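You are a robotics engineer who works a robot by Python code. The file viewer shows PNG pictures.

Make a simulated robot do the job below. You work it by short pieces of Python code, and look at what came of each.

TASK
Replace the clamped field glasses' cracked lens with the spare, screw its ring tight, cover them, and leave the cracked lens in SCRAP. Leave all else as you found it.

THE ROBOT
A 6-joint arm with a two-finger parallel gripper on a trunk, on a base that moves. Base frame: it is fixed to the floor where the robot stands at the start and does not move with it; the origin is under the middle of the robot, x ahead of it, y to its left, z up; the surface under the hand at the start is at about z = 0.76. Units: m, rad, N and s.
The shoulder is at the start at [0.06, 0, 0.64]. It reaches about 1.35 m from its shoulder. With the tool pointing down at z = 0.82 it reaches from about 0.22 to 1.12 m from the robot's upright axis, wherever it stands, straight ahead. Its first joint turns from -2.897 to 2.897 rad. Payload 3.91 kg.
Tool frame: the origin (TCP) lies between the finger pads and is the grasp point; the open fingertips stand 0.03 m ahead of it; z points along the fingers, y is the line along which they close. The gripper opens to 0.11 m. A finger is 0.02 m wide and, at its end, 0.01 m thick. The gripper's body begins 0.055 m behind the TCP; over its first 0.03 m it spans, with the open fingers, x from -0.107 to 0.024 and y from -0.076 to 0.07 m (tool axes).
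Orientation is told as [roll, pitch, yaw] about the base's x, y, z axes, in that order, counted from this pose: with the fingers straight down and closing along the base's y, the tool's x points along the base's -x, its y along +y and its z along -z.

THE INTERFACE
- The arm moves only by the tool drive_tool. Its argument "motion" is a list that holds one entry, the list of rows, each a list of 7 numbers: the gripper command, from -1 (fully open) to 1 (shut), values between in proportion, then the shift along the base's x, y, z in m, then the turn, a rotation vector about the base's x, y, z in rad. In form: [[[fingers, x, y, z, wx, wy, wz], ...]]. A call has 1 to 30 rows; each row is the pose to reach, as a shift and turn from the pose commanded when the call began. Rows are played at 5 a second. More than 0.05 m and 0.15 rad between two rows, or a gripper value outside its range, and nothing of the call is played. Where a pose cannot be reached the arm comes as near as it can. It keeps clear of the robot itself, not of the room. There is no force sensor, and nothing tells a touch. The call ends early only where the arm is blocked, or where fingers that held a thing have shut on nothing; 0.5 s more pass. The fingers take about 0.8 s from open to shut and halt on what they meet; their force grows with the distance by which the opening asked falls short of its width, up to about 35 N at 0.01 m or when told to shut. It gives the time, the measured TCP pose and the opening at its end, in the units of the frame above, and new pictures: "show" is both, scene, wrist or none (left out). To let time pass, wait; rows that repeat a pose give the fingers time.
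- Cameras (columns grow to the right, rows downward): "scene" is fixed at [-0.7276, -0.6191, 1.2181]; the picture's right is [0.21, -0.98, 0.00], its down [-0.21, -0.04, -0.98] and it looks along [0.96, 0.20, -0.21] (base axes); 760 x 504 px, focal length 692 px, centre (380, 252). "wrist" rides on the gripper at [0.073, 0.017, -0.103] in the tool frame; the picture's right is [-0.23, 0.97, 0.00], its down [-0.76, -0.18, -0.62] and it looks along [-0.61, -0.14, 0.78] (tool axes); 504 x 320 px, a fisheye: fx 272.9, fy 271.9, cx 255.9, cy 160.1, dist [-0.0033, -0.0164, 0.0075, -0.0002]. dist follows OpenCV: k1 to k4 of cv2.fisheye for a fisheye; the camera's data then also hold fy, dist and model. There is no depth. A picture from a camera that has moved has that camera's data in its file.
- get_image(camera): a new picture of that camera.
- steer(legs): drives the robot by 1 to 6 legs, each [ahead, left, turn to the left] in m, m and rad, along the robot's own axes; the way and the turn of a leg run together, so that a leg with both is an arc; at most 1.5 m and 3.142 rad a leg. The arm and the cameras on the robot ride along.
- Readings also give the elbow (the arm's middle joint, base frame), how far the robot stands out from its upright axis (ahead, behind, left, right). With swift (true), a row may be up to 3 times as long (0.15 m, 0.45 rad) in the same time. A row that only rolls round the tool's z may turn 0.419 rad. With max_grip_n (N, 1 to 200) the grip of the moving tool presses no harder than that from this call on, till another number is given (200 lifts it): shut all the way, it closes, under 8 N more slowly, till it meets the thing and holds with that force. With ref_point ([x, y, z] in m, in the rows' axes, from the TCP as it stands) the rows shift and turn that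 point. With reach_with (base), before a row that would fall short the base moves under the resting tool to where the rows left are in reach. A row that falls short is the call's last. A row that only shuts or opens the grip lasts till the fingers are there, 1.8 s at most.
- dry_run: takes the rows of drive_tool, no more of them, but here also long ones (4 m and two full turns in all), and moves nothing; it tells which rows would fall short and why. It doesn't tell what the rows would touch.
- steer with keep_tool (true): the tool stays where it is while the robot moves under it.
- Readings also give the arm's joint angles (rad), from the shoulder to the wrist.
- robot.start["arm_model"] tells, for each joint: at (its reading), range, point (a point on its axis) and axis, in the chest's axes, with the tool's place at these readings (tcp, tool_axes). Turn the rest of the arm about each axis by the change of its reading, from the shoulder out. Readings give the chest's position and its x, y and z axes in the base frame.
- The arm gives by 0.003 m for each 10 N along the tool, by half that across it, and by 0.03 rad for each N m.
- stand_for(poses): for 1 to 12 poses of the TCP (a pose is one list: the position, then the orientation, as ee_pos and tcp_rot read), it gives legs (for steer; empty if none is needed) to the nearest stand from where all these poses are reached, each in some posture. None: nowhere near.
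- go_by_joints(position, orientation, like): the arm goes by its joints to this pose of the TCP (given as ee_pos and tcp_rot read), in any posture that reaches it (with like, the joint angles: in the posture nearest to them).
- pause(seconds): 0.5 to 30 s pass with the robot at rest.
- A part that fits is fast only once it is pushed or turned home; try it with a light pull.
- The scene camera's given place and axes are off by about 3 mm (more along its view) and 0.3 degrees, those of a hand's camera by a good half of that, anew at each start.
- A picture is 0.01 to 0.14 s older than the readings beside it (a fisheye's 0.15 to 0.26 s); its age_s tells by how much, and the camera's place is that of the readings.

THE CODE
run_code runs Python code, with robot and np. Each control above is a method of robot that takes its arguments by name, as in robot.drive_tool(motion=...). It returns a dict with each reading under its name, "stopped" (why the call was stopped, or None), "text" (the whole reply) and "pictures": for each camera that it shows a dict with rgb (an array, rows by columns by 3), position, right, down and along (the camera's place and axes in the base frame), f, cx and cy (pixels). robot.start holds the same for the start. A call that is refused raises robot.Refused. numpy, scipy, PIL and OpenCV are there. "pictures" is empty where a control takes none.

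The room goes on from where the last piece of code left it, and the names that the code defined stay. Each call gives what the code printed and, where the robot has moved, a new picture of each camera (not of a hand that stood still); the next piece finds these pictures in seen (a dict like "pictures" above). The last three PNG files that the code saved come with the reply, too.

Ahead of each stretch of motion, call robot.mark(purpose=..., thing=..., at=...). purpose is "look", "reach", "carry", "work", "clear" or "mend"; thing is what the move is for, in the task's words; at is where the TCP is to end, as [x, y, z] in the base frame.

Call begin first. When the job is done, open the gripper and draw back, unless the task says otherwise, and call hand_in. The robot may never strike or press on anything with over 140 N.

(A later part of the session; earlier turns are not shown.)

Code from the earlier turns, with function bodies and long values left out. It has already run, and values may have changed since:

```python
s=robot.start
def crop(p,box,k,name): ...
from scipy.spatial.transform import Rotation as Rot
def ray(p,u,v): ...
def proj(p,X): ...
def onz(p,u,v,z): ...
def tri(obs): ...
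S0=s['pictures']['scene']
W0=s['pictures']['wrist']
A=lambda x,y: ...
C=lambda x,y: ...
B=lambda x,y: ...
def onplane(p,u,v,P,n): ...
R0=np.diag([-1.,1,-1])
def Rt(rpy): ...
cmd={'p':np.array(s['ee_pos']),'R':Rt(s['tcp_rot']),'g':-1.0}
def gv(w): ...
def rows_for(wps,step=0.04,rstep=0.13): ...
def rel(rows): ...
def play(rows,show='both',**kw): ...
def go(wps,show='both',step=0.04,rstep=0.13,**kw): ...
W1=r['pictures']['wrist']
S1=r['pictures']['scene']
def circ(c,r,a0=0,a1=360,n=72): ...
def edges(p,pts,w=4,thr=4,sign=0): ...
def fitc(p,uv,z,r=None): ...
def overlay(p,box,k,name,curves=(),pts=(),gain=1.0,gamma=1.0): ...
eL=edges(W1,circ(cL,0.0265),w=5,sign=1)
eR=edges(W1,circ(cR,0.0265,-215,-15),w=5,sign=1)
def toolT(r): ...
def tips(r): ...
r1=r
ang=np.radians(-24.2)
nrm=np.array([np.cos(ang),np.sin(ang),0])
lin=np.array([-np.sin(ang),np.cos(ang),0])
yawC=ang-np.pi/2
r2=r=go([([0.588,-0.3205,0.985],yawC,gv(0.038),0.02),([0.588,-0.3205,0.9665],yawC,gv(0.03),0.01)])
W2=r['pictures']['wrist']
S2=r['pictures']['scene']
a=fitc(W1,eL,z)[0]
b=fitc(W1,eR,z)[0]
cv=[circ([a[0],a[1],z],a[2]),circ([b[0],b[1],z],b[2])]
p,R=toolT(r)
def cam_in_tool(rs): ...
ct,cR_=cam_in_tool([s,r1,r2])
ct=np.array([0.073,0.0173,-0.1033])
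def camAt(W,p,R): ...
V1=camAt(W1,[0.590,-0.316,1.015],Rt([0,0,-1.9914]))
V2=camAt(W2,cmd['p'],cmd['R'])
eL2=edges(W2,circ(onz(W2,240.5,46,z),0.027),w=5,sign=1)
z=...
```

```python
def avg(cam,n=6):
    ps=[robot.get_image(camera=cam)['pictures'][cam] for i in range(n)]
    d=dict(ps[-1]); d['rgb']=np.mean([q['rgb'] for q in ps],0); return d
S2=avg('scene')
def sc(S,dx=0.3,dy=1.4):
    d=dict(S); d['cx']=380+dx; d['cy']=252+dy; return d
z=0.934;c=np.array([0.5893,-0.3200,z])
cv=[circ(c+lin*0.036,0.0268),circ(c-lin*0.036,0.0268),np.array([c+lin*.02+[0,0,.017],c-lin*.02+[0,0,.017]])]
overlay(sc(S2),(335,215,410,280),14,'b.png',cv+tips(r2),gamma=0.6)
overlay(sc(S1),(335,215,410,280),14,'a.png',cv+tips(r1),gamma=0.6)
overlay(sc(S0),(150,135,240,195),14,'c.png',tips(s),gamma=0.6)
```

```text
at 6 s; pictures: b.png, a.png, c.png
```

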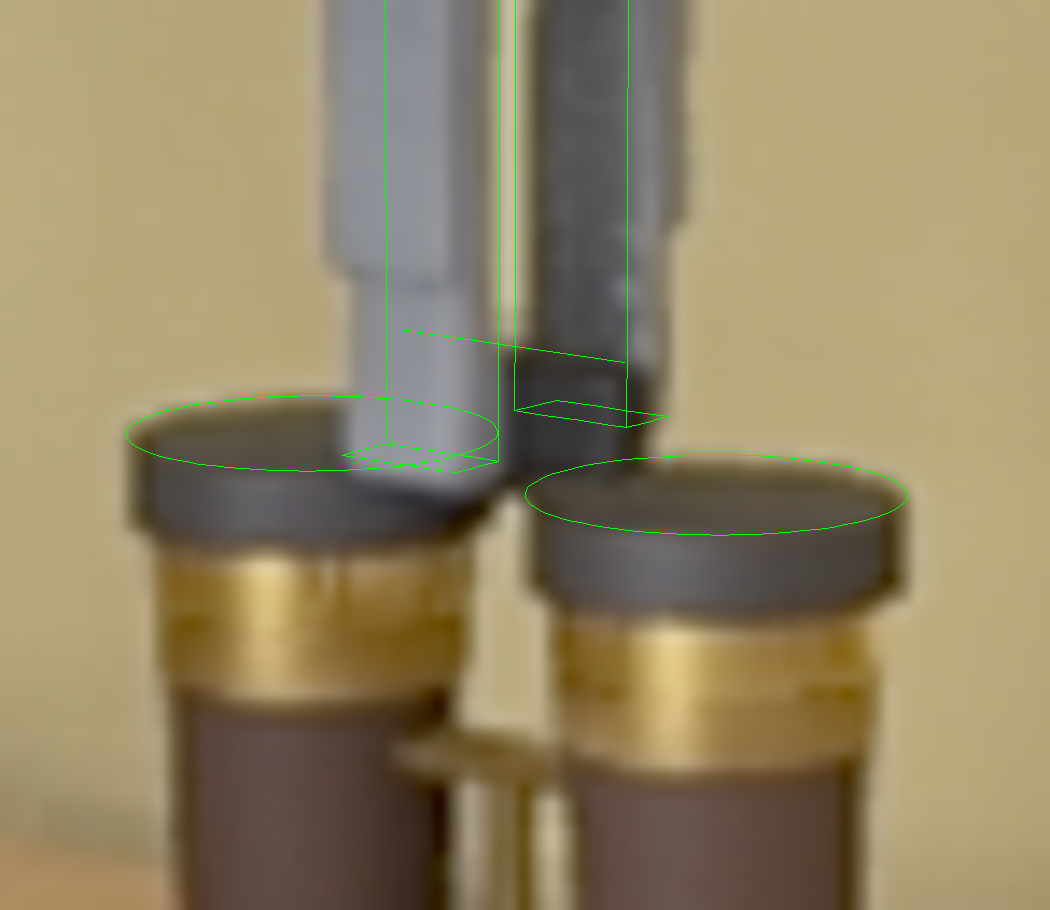

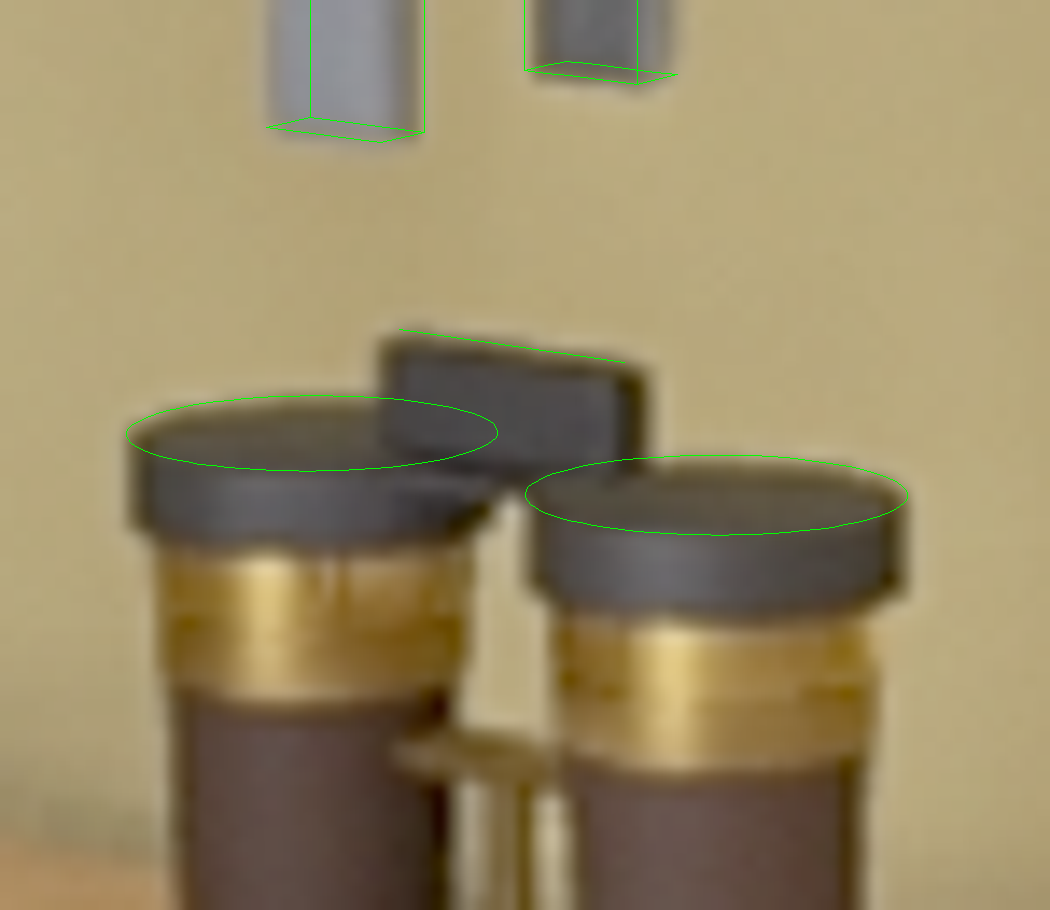

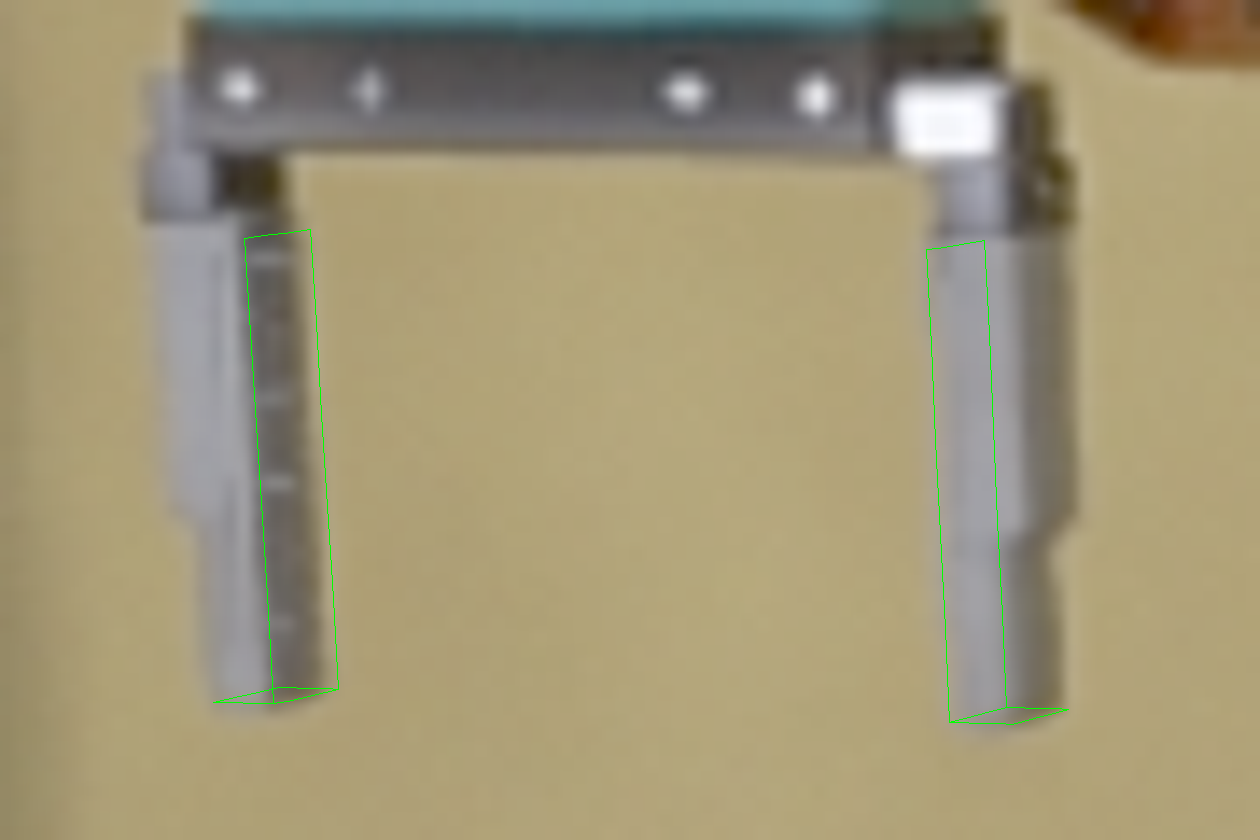

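```python
pCov=np.array([0.588,-0.3205,0.9665])+0.0013*nrm+0.001*lin
robot.mark(purpose='reach',thing='cover of the field glasses',at=list(pCov))
r3=r=go([(pCov,yawC,gv(0.02)),(pCov,yawC,1.0)])
W3=avg('wrist',3);V3=camAt(W3,cmd['p'],cmd['R'])
robot.mark(purpose='work',thing='cover of the field glasses',at=list(pCov+[0,0,.035]))
r4=r=go([(pCov+[0,0,.015],yawC,1.0,0.004),(pCov+[0,0,.035],yawC,1.0,0.01)])
W4=avg('wrist',3);S4=avg('scene',4);V4=camAt(W4,cmd['p'],cmd['R'])
overlay(W3,(130,0,390,230),4,'a.png',gamma=0.6)
overlay(W4,(130,0,390,230),4,'c.png',gamma=0.6)
overlay(sc(S4),(335,205,410,280),14,'b.png',gamma=0.6)
```

```text
t 6.4 pos [0.5872, -0.3204, 0.9686] rot [-0.002, -0.006, -1.997] gap 0.0108 | cmd [ 0.5896 -0.3201  0.9665] [ 0.      0.     -1.9932] q [0.543, 0.037, 0.0, 1.719, -0.005, 1.384, 1.456] stop None
t 8.1 pos [0.5881, -0.3189, 1.0017] rot [-0.004, -0.006, -1.997] gap 0.0108 | cmd [ 0.5896 -0.3201  1.0015] [ 0.      0.     -1.9932] q [0.543, 0.031, 0.0, 1.663, -0.005, 1.447, 1.456] stop None
at 8 s; pictures: scene, wrist, a.png, c.png, b.png
```

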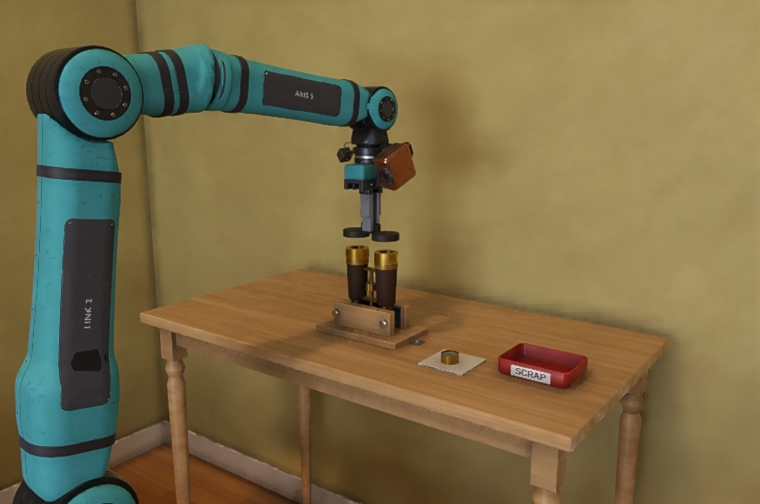

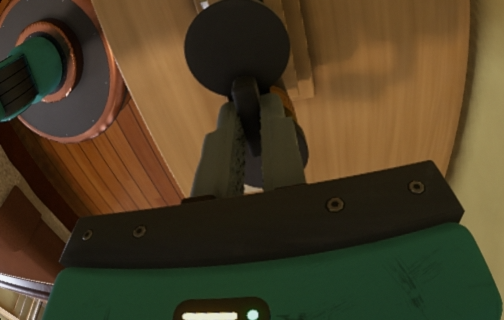

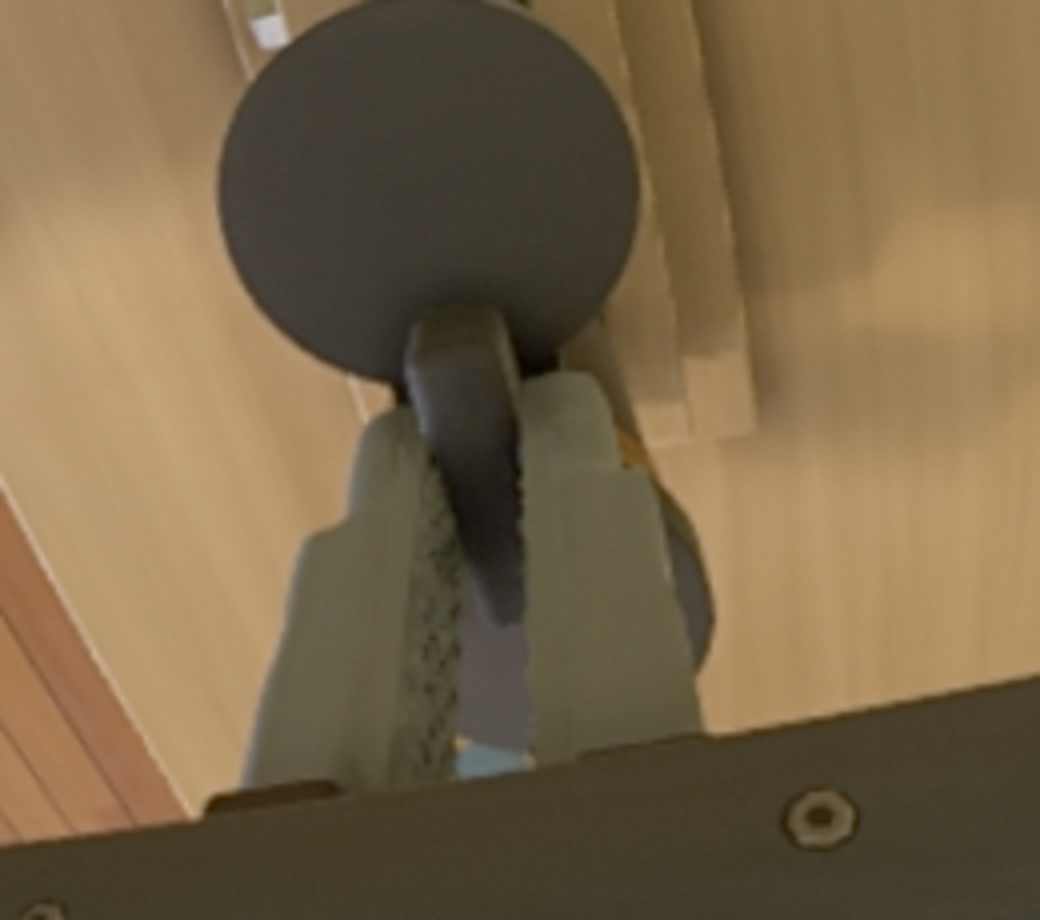

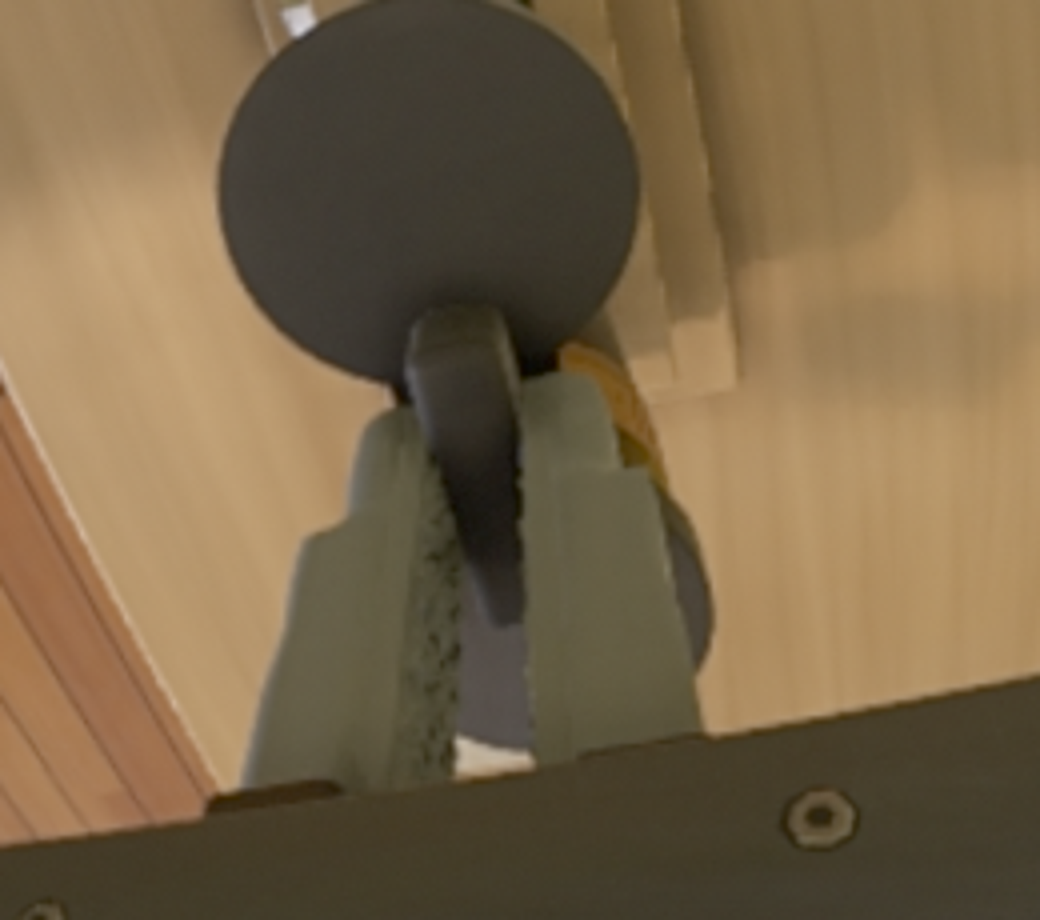

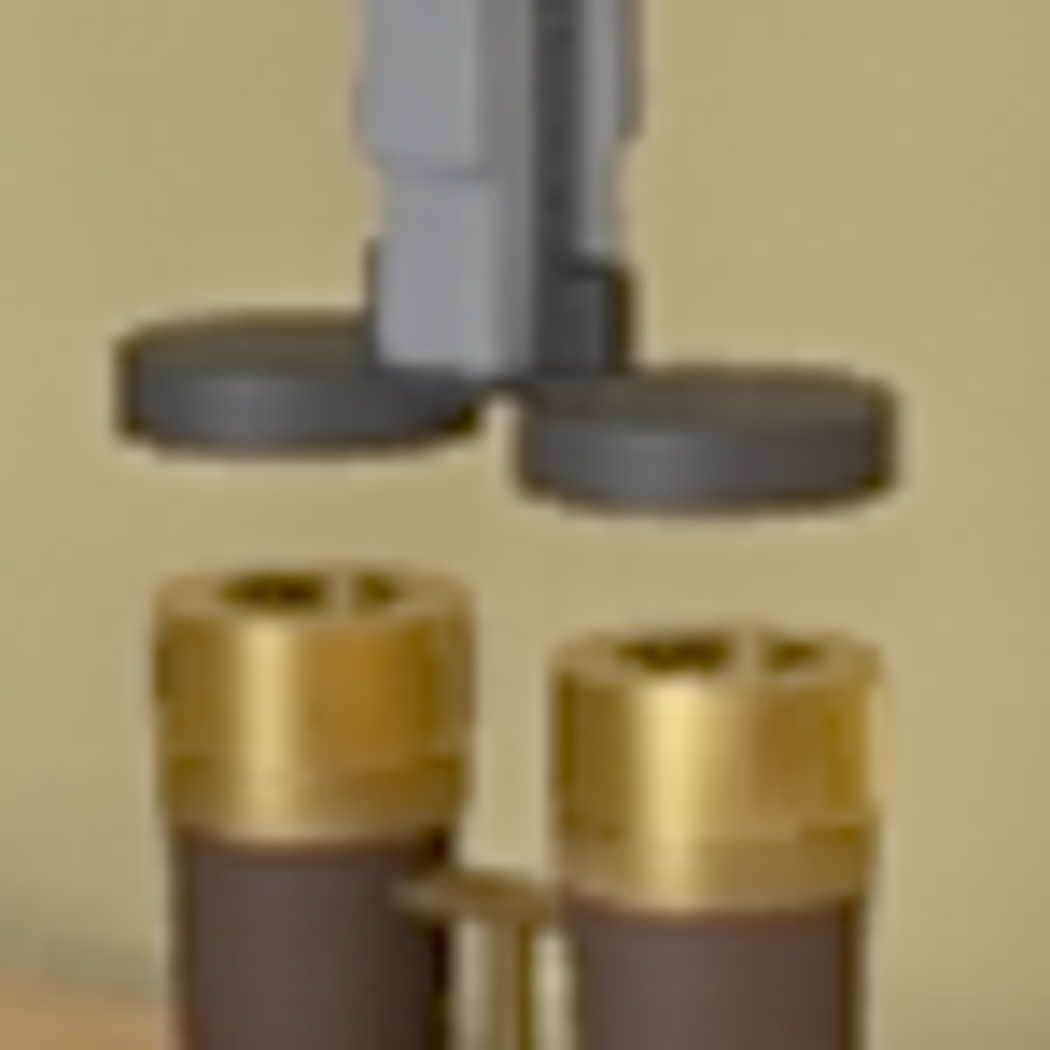

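```python
C0=np.array([pCov[0],pCov[1],0]); Z=np.array([0,0,1.])
spotCov=C0-0.13*nrm+0.10*lin
robot.mark(purpose='carry',thing='cover of the field glasses',at=list(spotCov+0.805*Z))
r5=r=go([(C0-0.06*nrm+0.025*lin+1.0*Z,yawC,1.0,0.025)])
W5=avg('wrist',5);S5=avg('scene',4);V5=camAt(W5,cmd['p'],cmd['R'])
overlay(W5,(250,0,400,190),7,'a.png',gamma=0.7)
```

```text
t 9.3 pos [0.5445, -0.2714, 1.0008] rot [-0.004, -0.006, -1.997] gap 0.0108 | cmd [ 0.5451 -0.2727  1.    ] [ 0.      0.     -1.9932] q [0.511, -0.072, 0.0, 1.775, -0.005, 1.438, 1.487] stop None
at 9 s; pictures: scene, wrist, a.png
```

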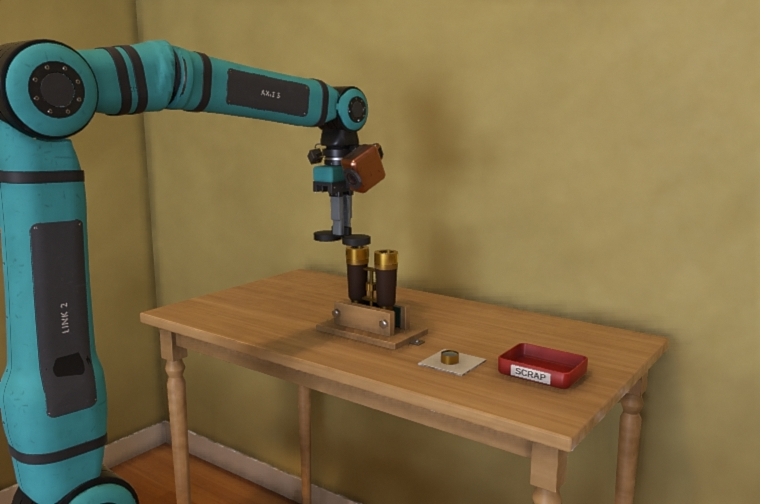

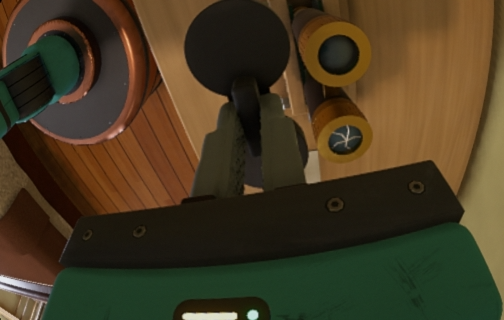

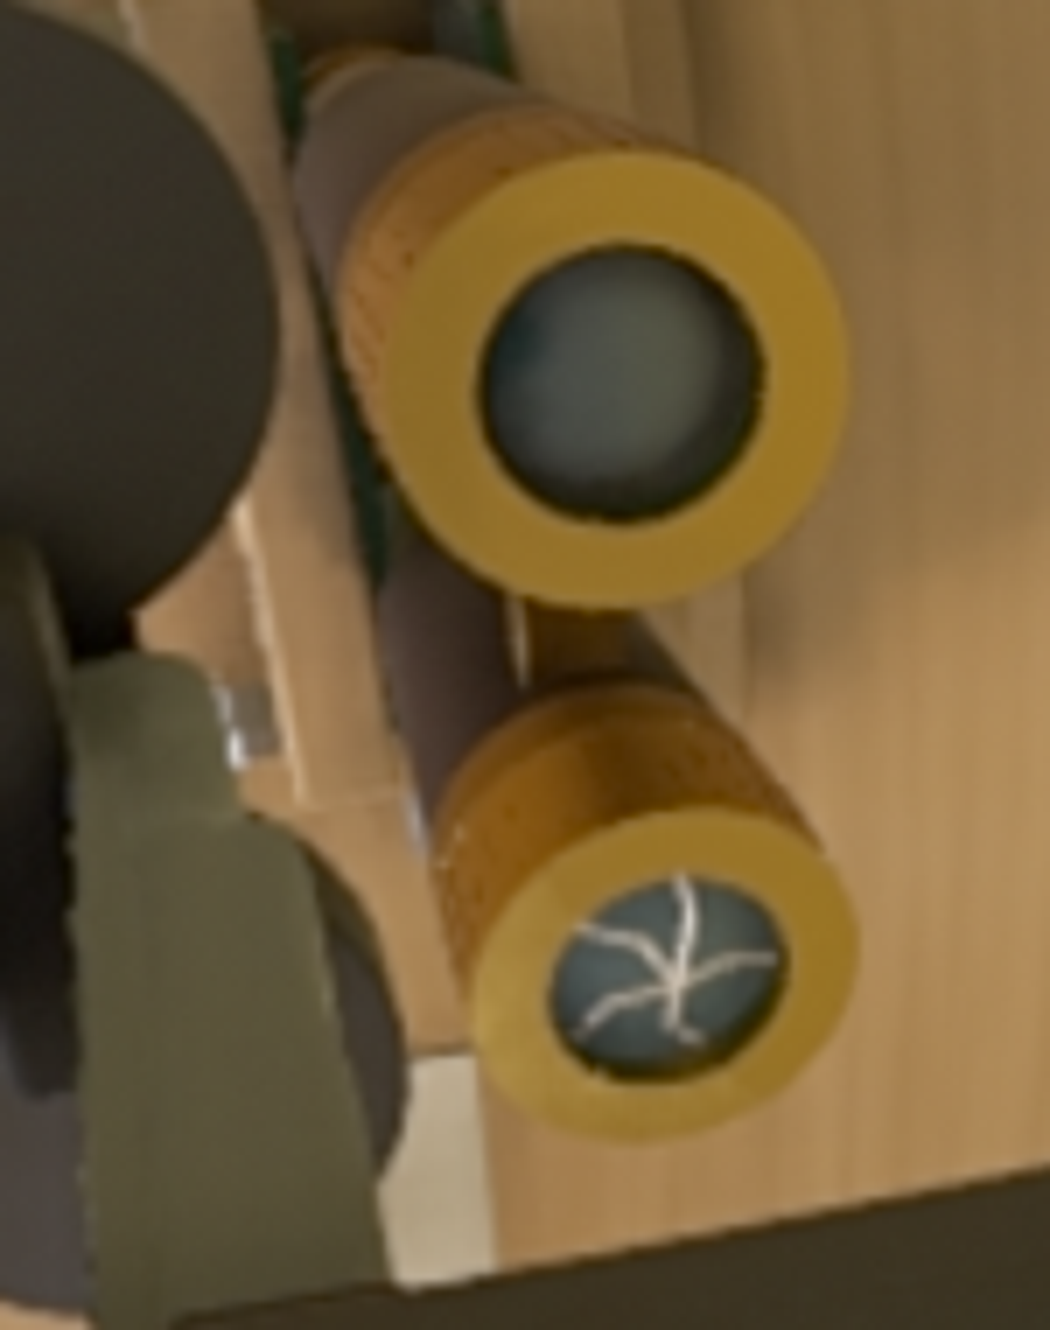

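```python
z=0.931
def fit_iter(V,c,r,z,a0=0,a1=360,w=3,sign=0,thr=3,n=72,fixr=None):
    c=np.array([c[0],c[1],z])
    for ww in (w,2):
        e=edges(V,circ(c,r,a0,a1,n),w=ww,sign=sign,thr=thr); a,m=fitc(V,e,z,fixr); c=np.array([a[0],a[1],z]); r=a[2] if fixr is None else fixr
    return c,r,m,e
out=[];pts=[]
for q in [(620,383),(668,977)]:
    c=onz(V5,250+q[0]/7,q[1]/7,z)
    for rr,sg in((0.0142,1),(0.023,0)):
        f=fit_iter(V5,c,rr,z,sign=sg);print(f[:3]);out.append(circ(f[0],f[1]));pts+=list(f[3])
overlay(V5,(250,0,400,190),6,'a.png',out,pts,gamma=0.7)
overlay(sc(S4),(335,225,410,280),14,'b.png',out,gamma=0.7)
Sc=sc(S4,0.3,1.5)
B=lambda x,y:(Sc,400+x/6,320+y/6)
D=lambda x,y:(V1,180+x/5,y/5)
for n,o in dict(c1=[B(108,262),D(222,762)],c2=[B(370,328),D(290,951)],c3=[B(520,235),D(531,910)],lens=[B(300,198),D(366,867)]).items(): print(n,tri(o))
A=lambda x,y:(Sc,300+x/7,220+y/7)
V0=camAt(W0,s['ee_pos'],Rt(s['tcp_rot']))
print('tablecorner',tri([(Sc,140,313),(V0,346,2)]))
print('base far right',tri([A(895,762),D(660,412)]))
overlay(Sc,(410,335,495,385),14,'c.png',gamma=0.8)
```

```text
(array([ 0.6047, -0.285 ,  0.931 ]), np.float64(0.014403568870886596), np.float64(6.391991169760712e-05))
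(array([ 0.6046, -0.2849,  0.931 ]), np.float64(0.02332524879878734), np.float64(7.304821592663685e-05))
(array([ 0.5758, -0.3497,  0.931 ]), np.float64(0.014344987328947206), np.float64(8.61997393643444e-05))
(array([ 0.5758, -0.3497,  0.931 ]), np.float64(0.023147614909746934), np.float64(0.00010304925498838373))
c1 (array([ 0.4307, -0.44  ,  0.7601]), [np.float64(0.0009), np.float64(0.0009)])
c2 (array([ 0.3929, -0.5214,  0.7608]), [np.float64(0.0014), np.float64(0.0014)])
c3 (array([ 0.4754, -0.5586,  0.7606]), [np.float64(0.0018), np.float64(0.0018)])
lens (array([ 0.4497, -0.4943,  0.7771]), [np.float64(0.0016), np.float64(0.0016)])
tablecorner (array([0.6074, 0.2127, 0.7591]), [np.float64(0.0009), np.float64(0.0009)])
base far right (array([ 0.6127, -0.4256,  0.7622]), [np.float64(0.0072), np.float64(0.0072)])
at 9 s; pictures: a.png, b.png, c.png
```

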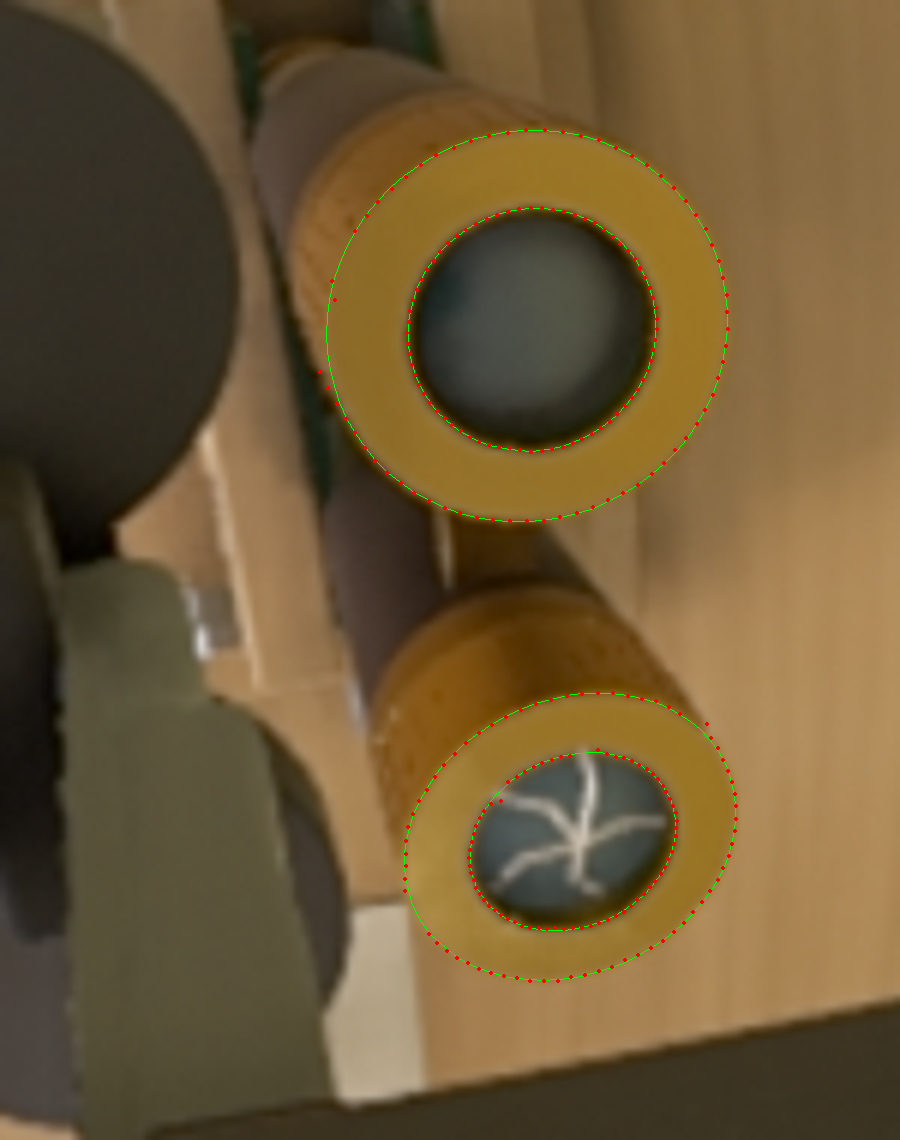

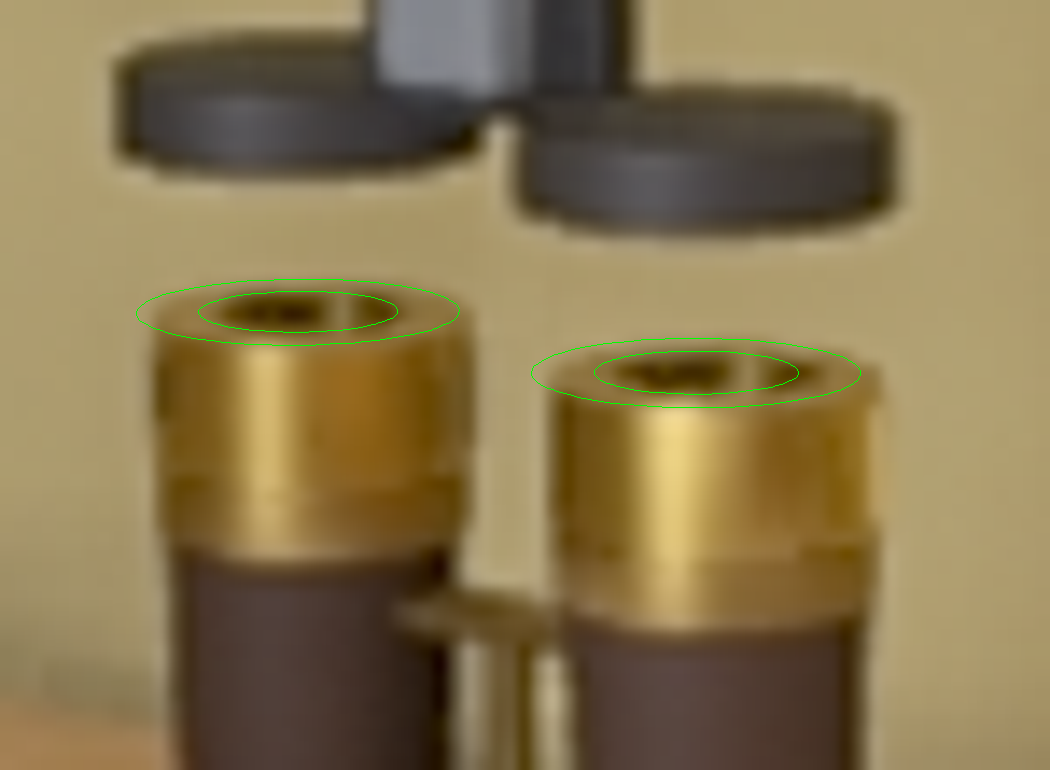

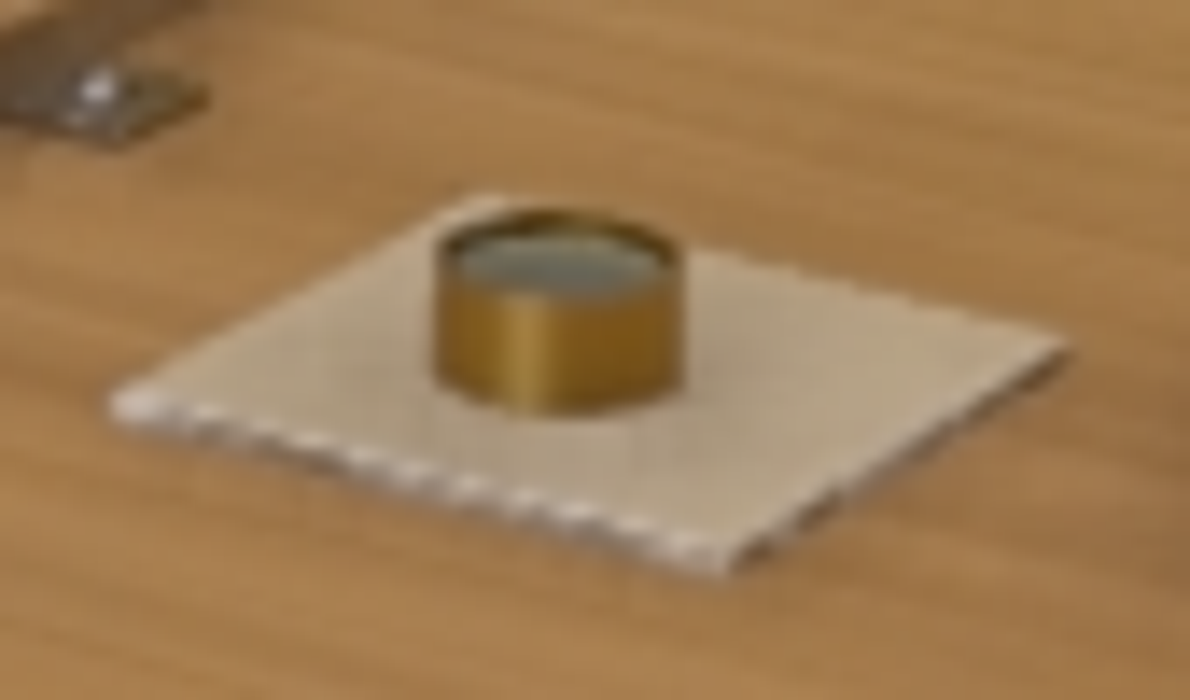

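```python
r6=r=go([(C0-0.11*nrm+0.08*lin+0.965*Z,yawC,1.0,0.045),(spotCov+0.90*Z,yawC,1.0,0.04),(spotCov+0.825*Z,yawC,1.0,0.04),(spotCov+0.809*Z,yawC,1.0,0.01)])
W6=avg('wrist',4);S6=avg('scene',4);V6=camAt(W6,cmd['p'],cmd['R'])
overlay(S6,(250,290,350,360),12,'a.png',gamma=0.7)
overlay(W6,(0,0,504,320),3,'b.png',gamma=0.8)
```

```text
t 11.4 pos [0.5106, -0.1731, 0.81] rot [-0.002, -0.006, -1.997] gap 0.0108 | cmd [ 0.512  -0.1756  0.809 ] [ 0.      0.     -1.9932] q [0.367, -0.117, 0.0, 2.178, -0.005, 1.08, 1.634] stop None
at 11 s; pictures: scene, wrist, a.png, b.png
```

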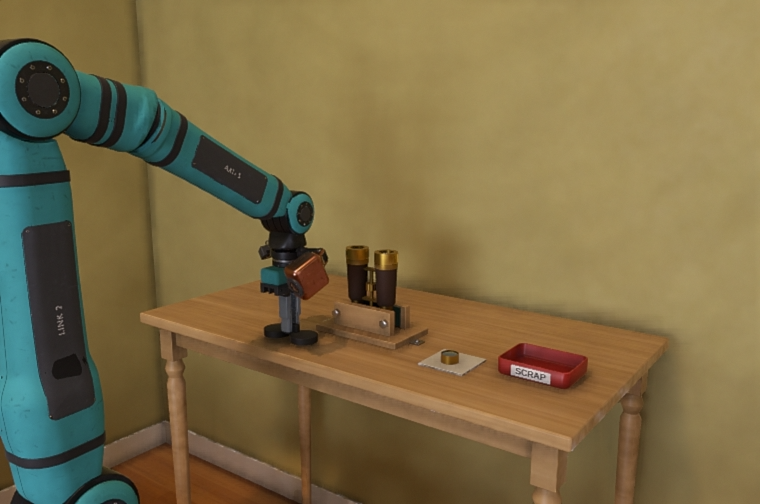

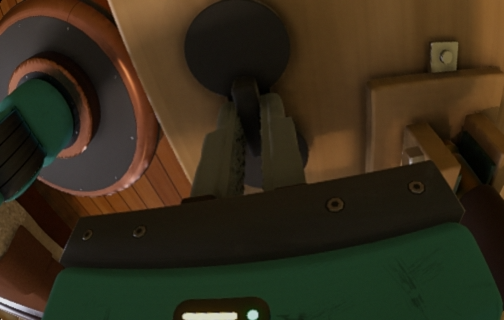

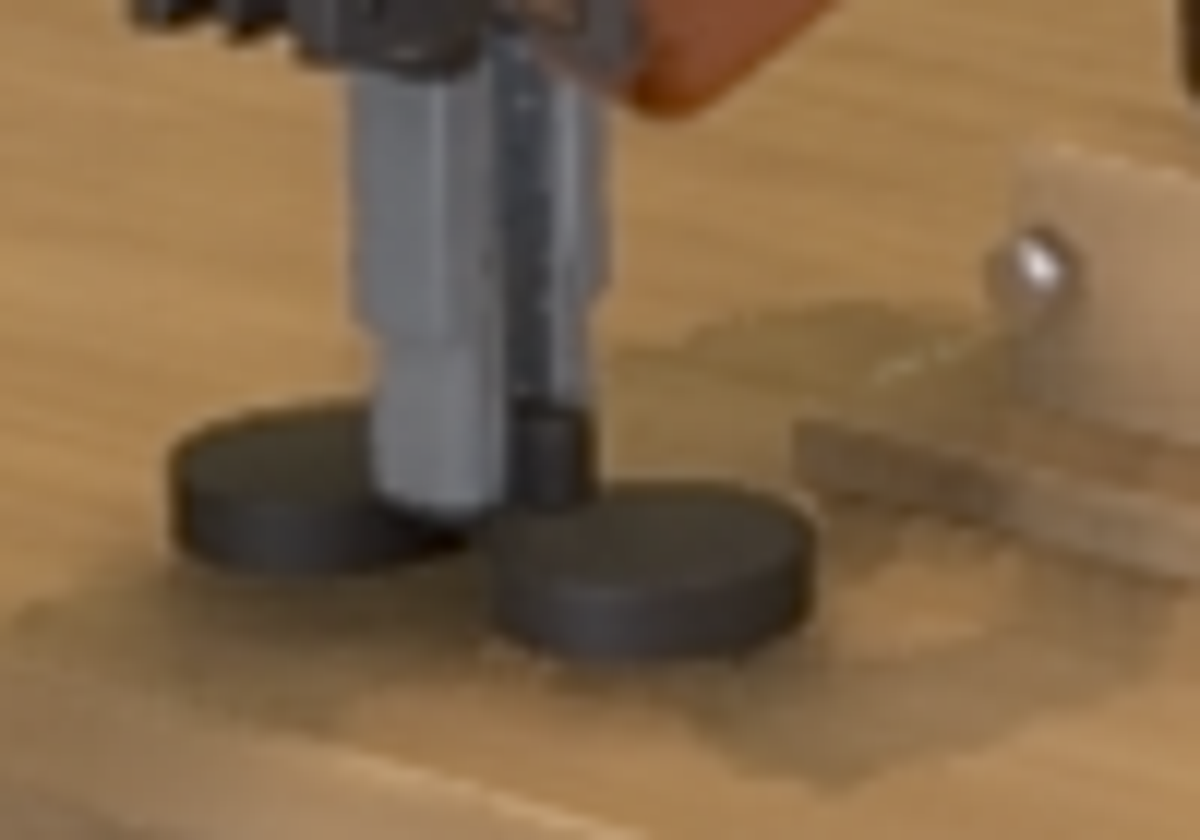

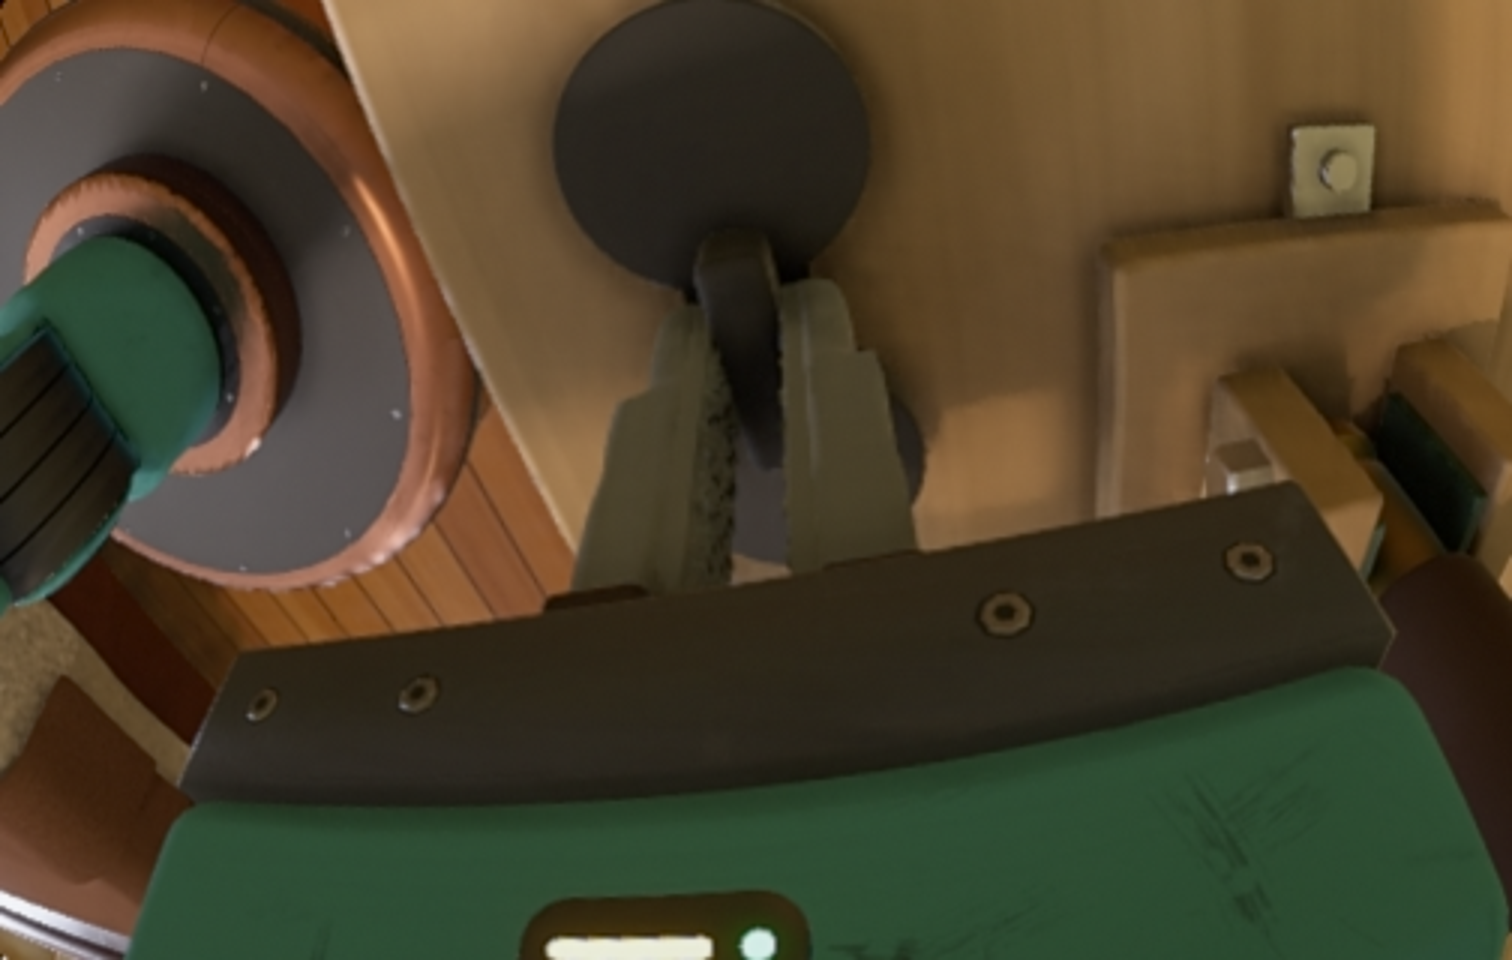

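```python
E=lambda x,y:(V6,x/3,y/3)
C=lambda x,y:(V0,x/7,30+y/7)
print(tri([E(1340,171),C(698,357)]))
print(tri([E(1292,127),C(735,318)]),tri([E(1373,126),C(738,402)]))
print('plate corner',tri([E(1113,268),C(632,158)]),tri([E(1113,268),(sc(S6,.3,1.5),250+795/12,290+420/12)]))
print('plate corner bottom',tri([E(1102,245),(sc(S6,.3,1.5),250+795/12,290+485/12)]))
for z in(0.755,0.758,0.761): print(z,onz(*E(327,0),z)@nrm,onz(*E(560,530),z)@nrm,onz(V1,296/3,0,z)@nrm,onz(V1,490/3,448/3,z)@nrm)
```

```text
(array([ 0.6282, -0.2075,  0.7793]), [np.float64(0.0011), np.float64(0.0011)])
(array([ 0.6236, -0.1966,  0.7734]), [np.float64(0.0008), np.float64(0.0008)]) (array([ 0.6452, -0.2084,  0.7704]), [np.float64(0.0013), np.float64(0.0013)])
plate corner (array([ 0.5724, -0.1853,  0.802 ]), [np.float64(0.0008), np.float64(0.0008)]) (array([ 0.5761, -0.2054,  0.7697]), [np.float64(0.0006), np.float64(0.0006)])
plate corner bottom (array([ 0.5774, -0.2055,  0.7581]), [np.float64(0.0002), np.float64(0.0002)])
0.755 0.47006789819279665 0.47005525186500824 0.46976866627811353 0.4691511590559868
0.758 0.4717126355569935 0.4717002304179106 0.4715447929141607 0.4709323848433314
0.761 0.47335737292119046 0.47334520897081295 0.4733209195502078 0.472713610630676
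at 11 s; pictures: none, as the robot has not moved
```

```python
r7=r=go([(spotCov+0.802*Z,yawC,1.0,0.004)])
W7=avg('wrist',4);S7=avg('scene',4);V7=camAt(W7,cmd['p'],cmd['R'])
overlay(S7,(250,290,350,360),12,'a.png',gamma=0.7)
X=onz(*E(1340,171),0.763);X2=onz(*E(1292,127),0.760)
overlay(V7,(380,20,480,100),10,'b.png',[X[None],X2[None]],gamma=0.8)
overlay(V6,(380,20,480,100),10,'c.png',[X[None],X2[None]],gamma=0.8)
```

```text
t 12.1 pos [0.5092, -0.1744, 0.8045] rot [-0.004, -0.004, -1.997] gap 0.0108 | cmd [ 0.512  -0.1756  0.802 ] [ 0.      0.     -1.9932] q [0.37, -0.113, 0.0, 2.187, -0.002, 1.07, 1.628] stop None
at 12 s; pictures: scene, wrist, a.png, b.png, c.png
```

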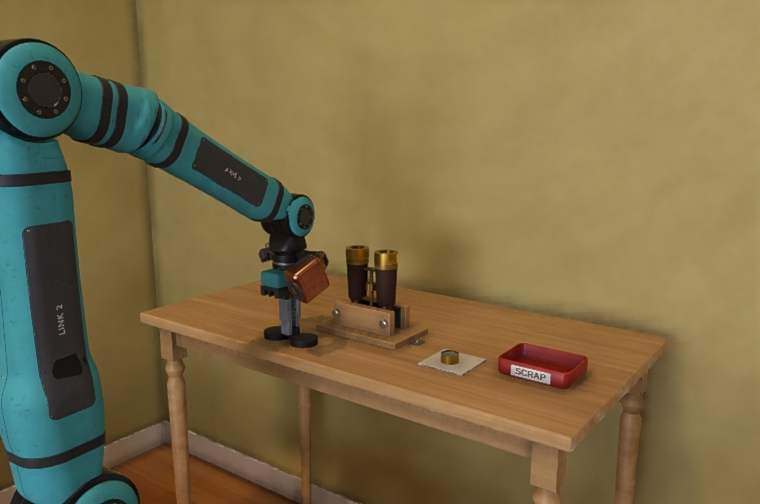

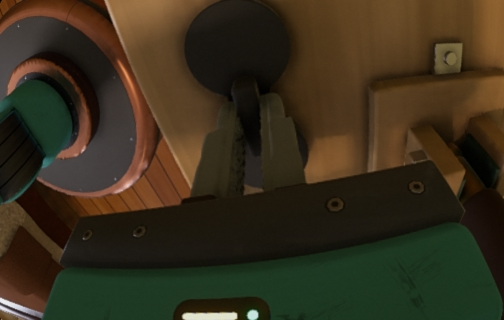

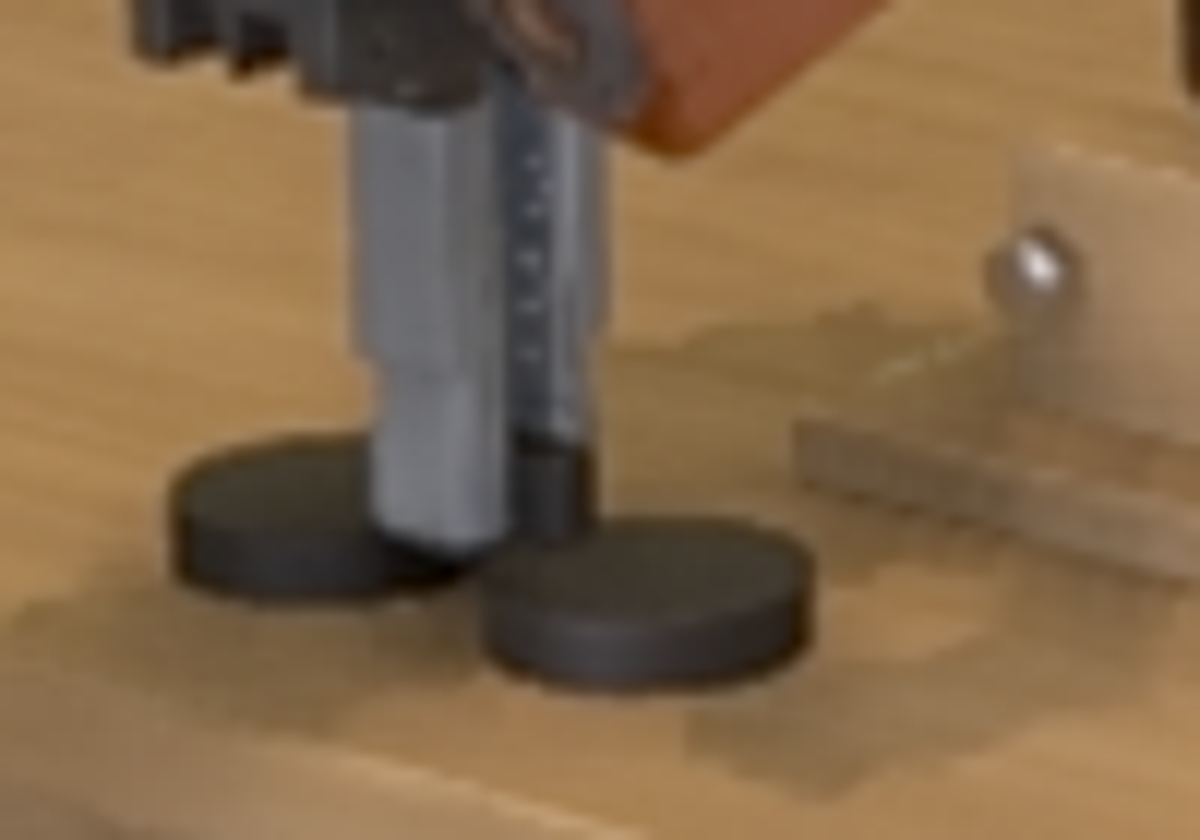

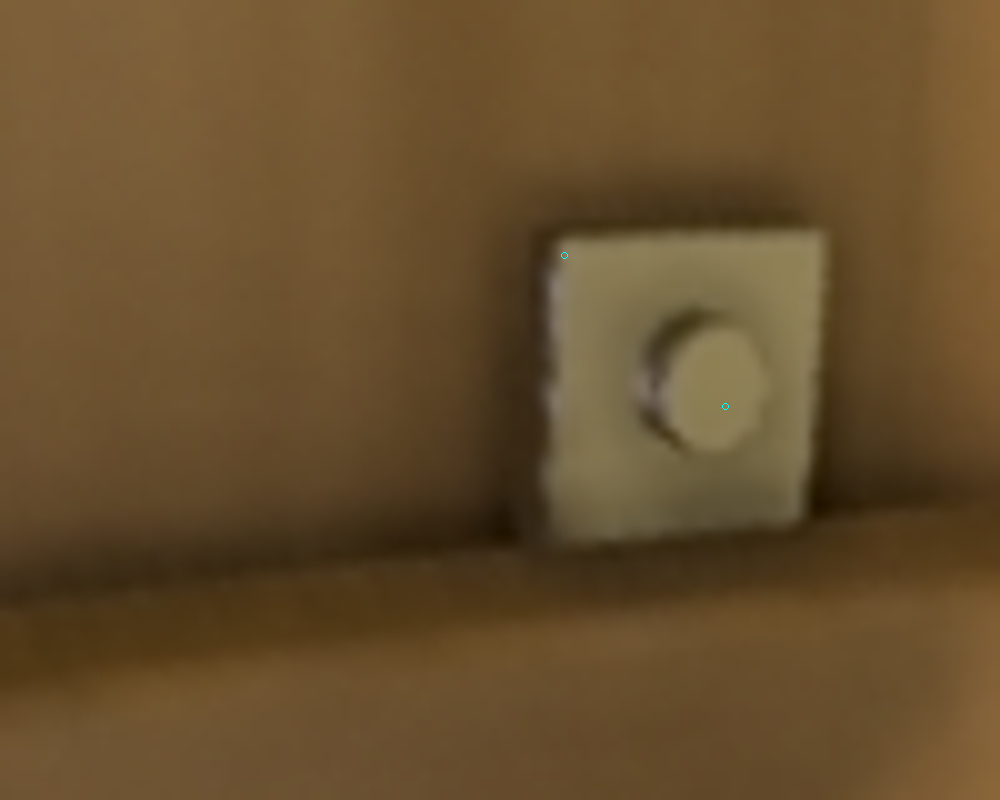

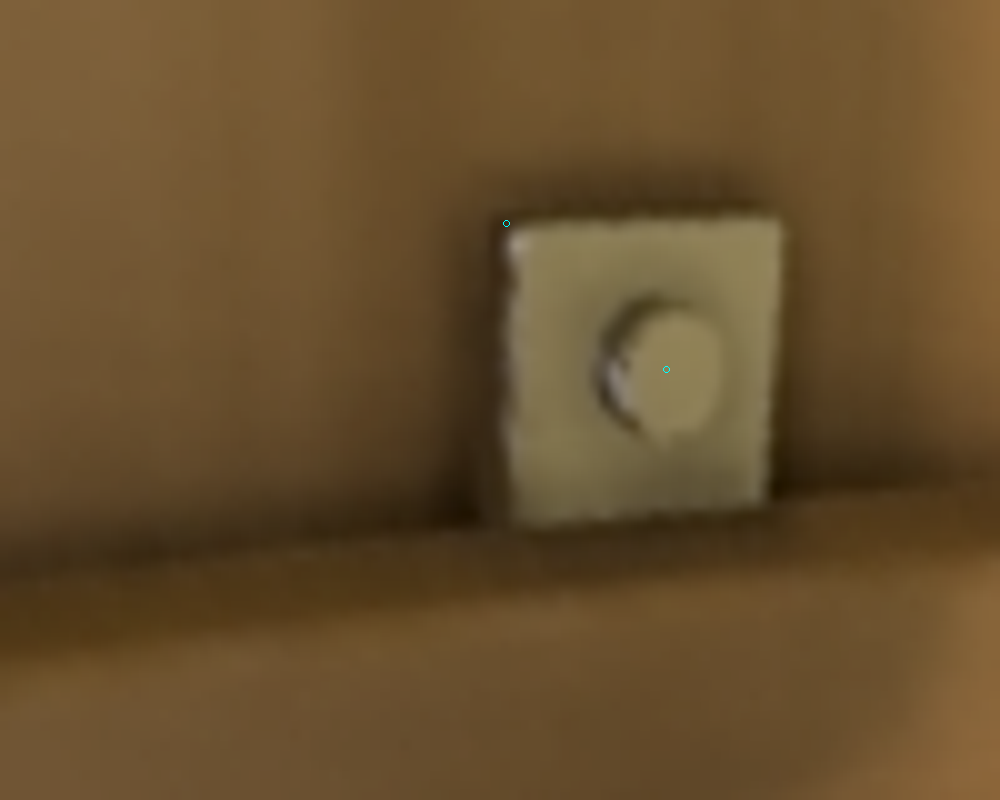

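```python
robot.mark(purpose='clear',thing='cover of the field glasses',at=list(spotCov+0.85*Z))
bR=np.array([0.5752,-0.3518,0]); yaw0=-3.5
rows=rows_for([(spotCov+0.803*Z,yawC,gv(0.03)),(spotCov+0.81*Z,yawC,gv(0.035)),(spotCov+0.85*Z,yawC,gv(0.045))])
rows[0]=(cmd['p'],rows[0][1],rows[0][2])
r8=play(rows); V8=camAt(r8['pictures']['wrist'],cmd['p'],cmd['R'])
robot.mark(purpose='reach',thing='ring of the cracked lens',at=list(bR+0.944*Z))
rows=rows_for([(spotCov+0.01*nrm-0.01*lin+0.94*Z,yawC-0.26,gv(0.055),0.046),(spotCov+0.04*nrm-0.04*lin+0.99*Z,yawC-0.65,gv(0.06)),(bR+0.985*Z,yaw0,gv(0.062))])
print(robot.dry_run(motion=[rel(rows)])['text'])
r9=r=play(rows)
W9=avg('wrist',4);S9=avg('scene',4);V9=camAt(W9,cmd['p'],cmd['R'])
z=0.931;out=[];pts=[]
for V in (V9,W9):
  for c in (bR,bR+0.071*lin):
    f=fit_iter(V,c,0.0143,z,w=6,sign=1);print(f[:3])
    if V is V9: out.append(circ(f[0],f[1]));pts+=list(f[3])
overlay(V9,(60,0,400,220),4,'a.png',out,pts,gamma=0.7)
```

```text
t 13.7 pos [0.5113, -0.1763, 0.8508] rot [-0.005, -0.003, -1.996] gap 0.0448 | cmd [ 0.512  -0.1756  0.85  ] [ 0.      0.     -1.9932] q [0.372, -0.141, 0.0, 2.122, -0.002, 1.164, 1.625] stop None
every row is in reach
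t 16.7 pos [0.5734, -0.3505, 0.9862] rot [-0.003, -0.008, 2.779] gap 0.0607 | cmd [ 0.5752 -0.3518  0.985 ] [0.     0.     2.7832] q [0.599, 0.044, 0.0, 1.677, 0.0, 1.426, 2.904] stop None
(array([ 0.5779, -0.3543,  0.931 ]), np.float64(0.014492834273249999), np.float64(5.109972628121722e-05))
(array([ 0.6072, -0.2887,  0.931 ]), np.float64(0.014509647388740735), np.float64(7.125255742951916e-05))
(array([ 0.5749, -0.352 ,  0.931 ]), np.float64(0.01476470390325676), np.float64(6.423980061374176e-05))
(array([ 0.6048, -0.2853,  0.931 ]), np.float64(0.014782669842867371), np.float64(3.568929928217217e-05))
at 17 s; pictures: scene, wrist, a.png
```

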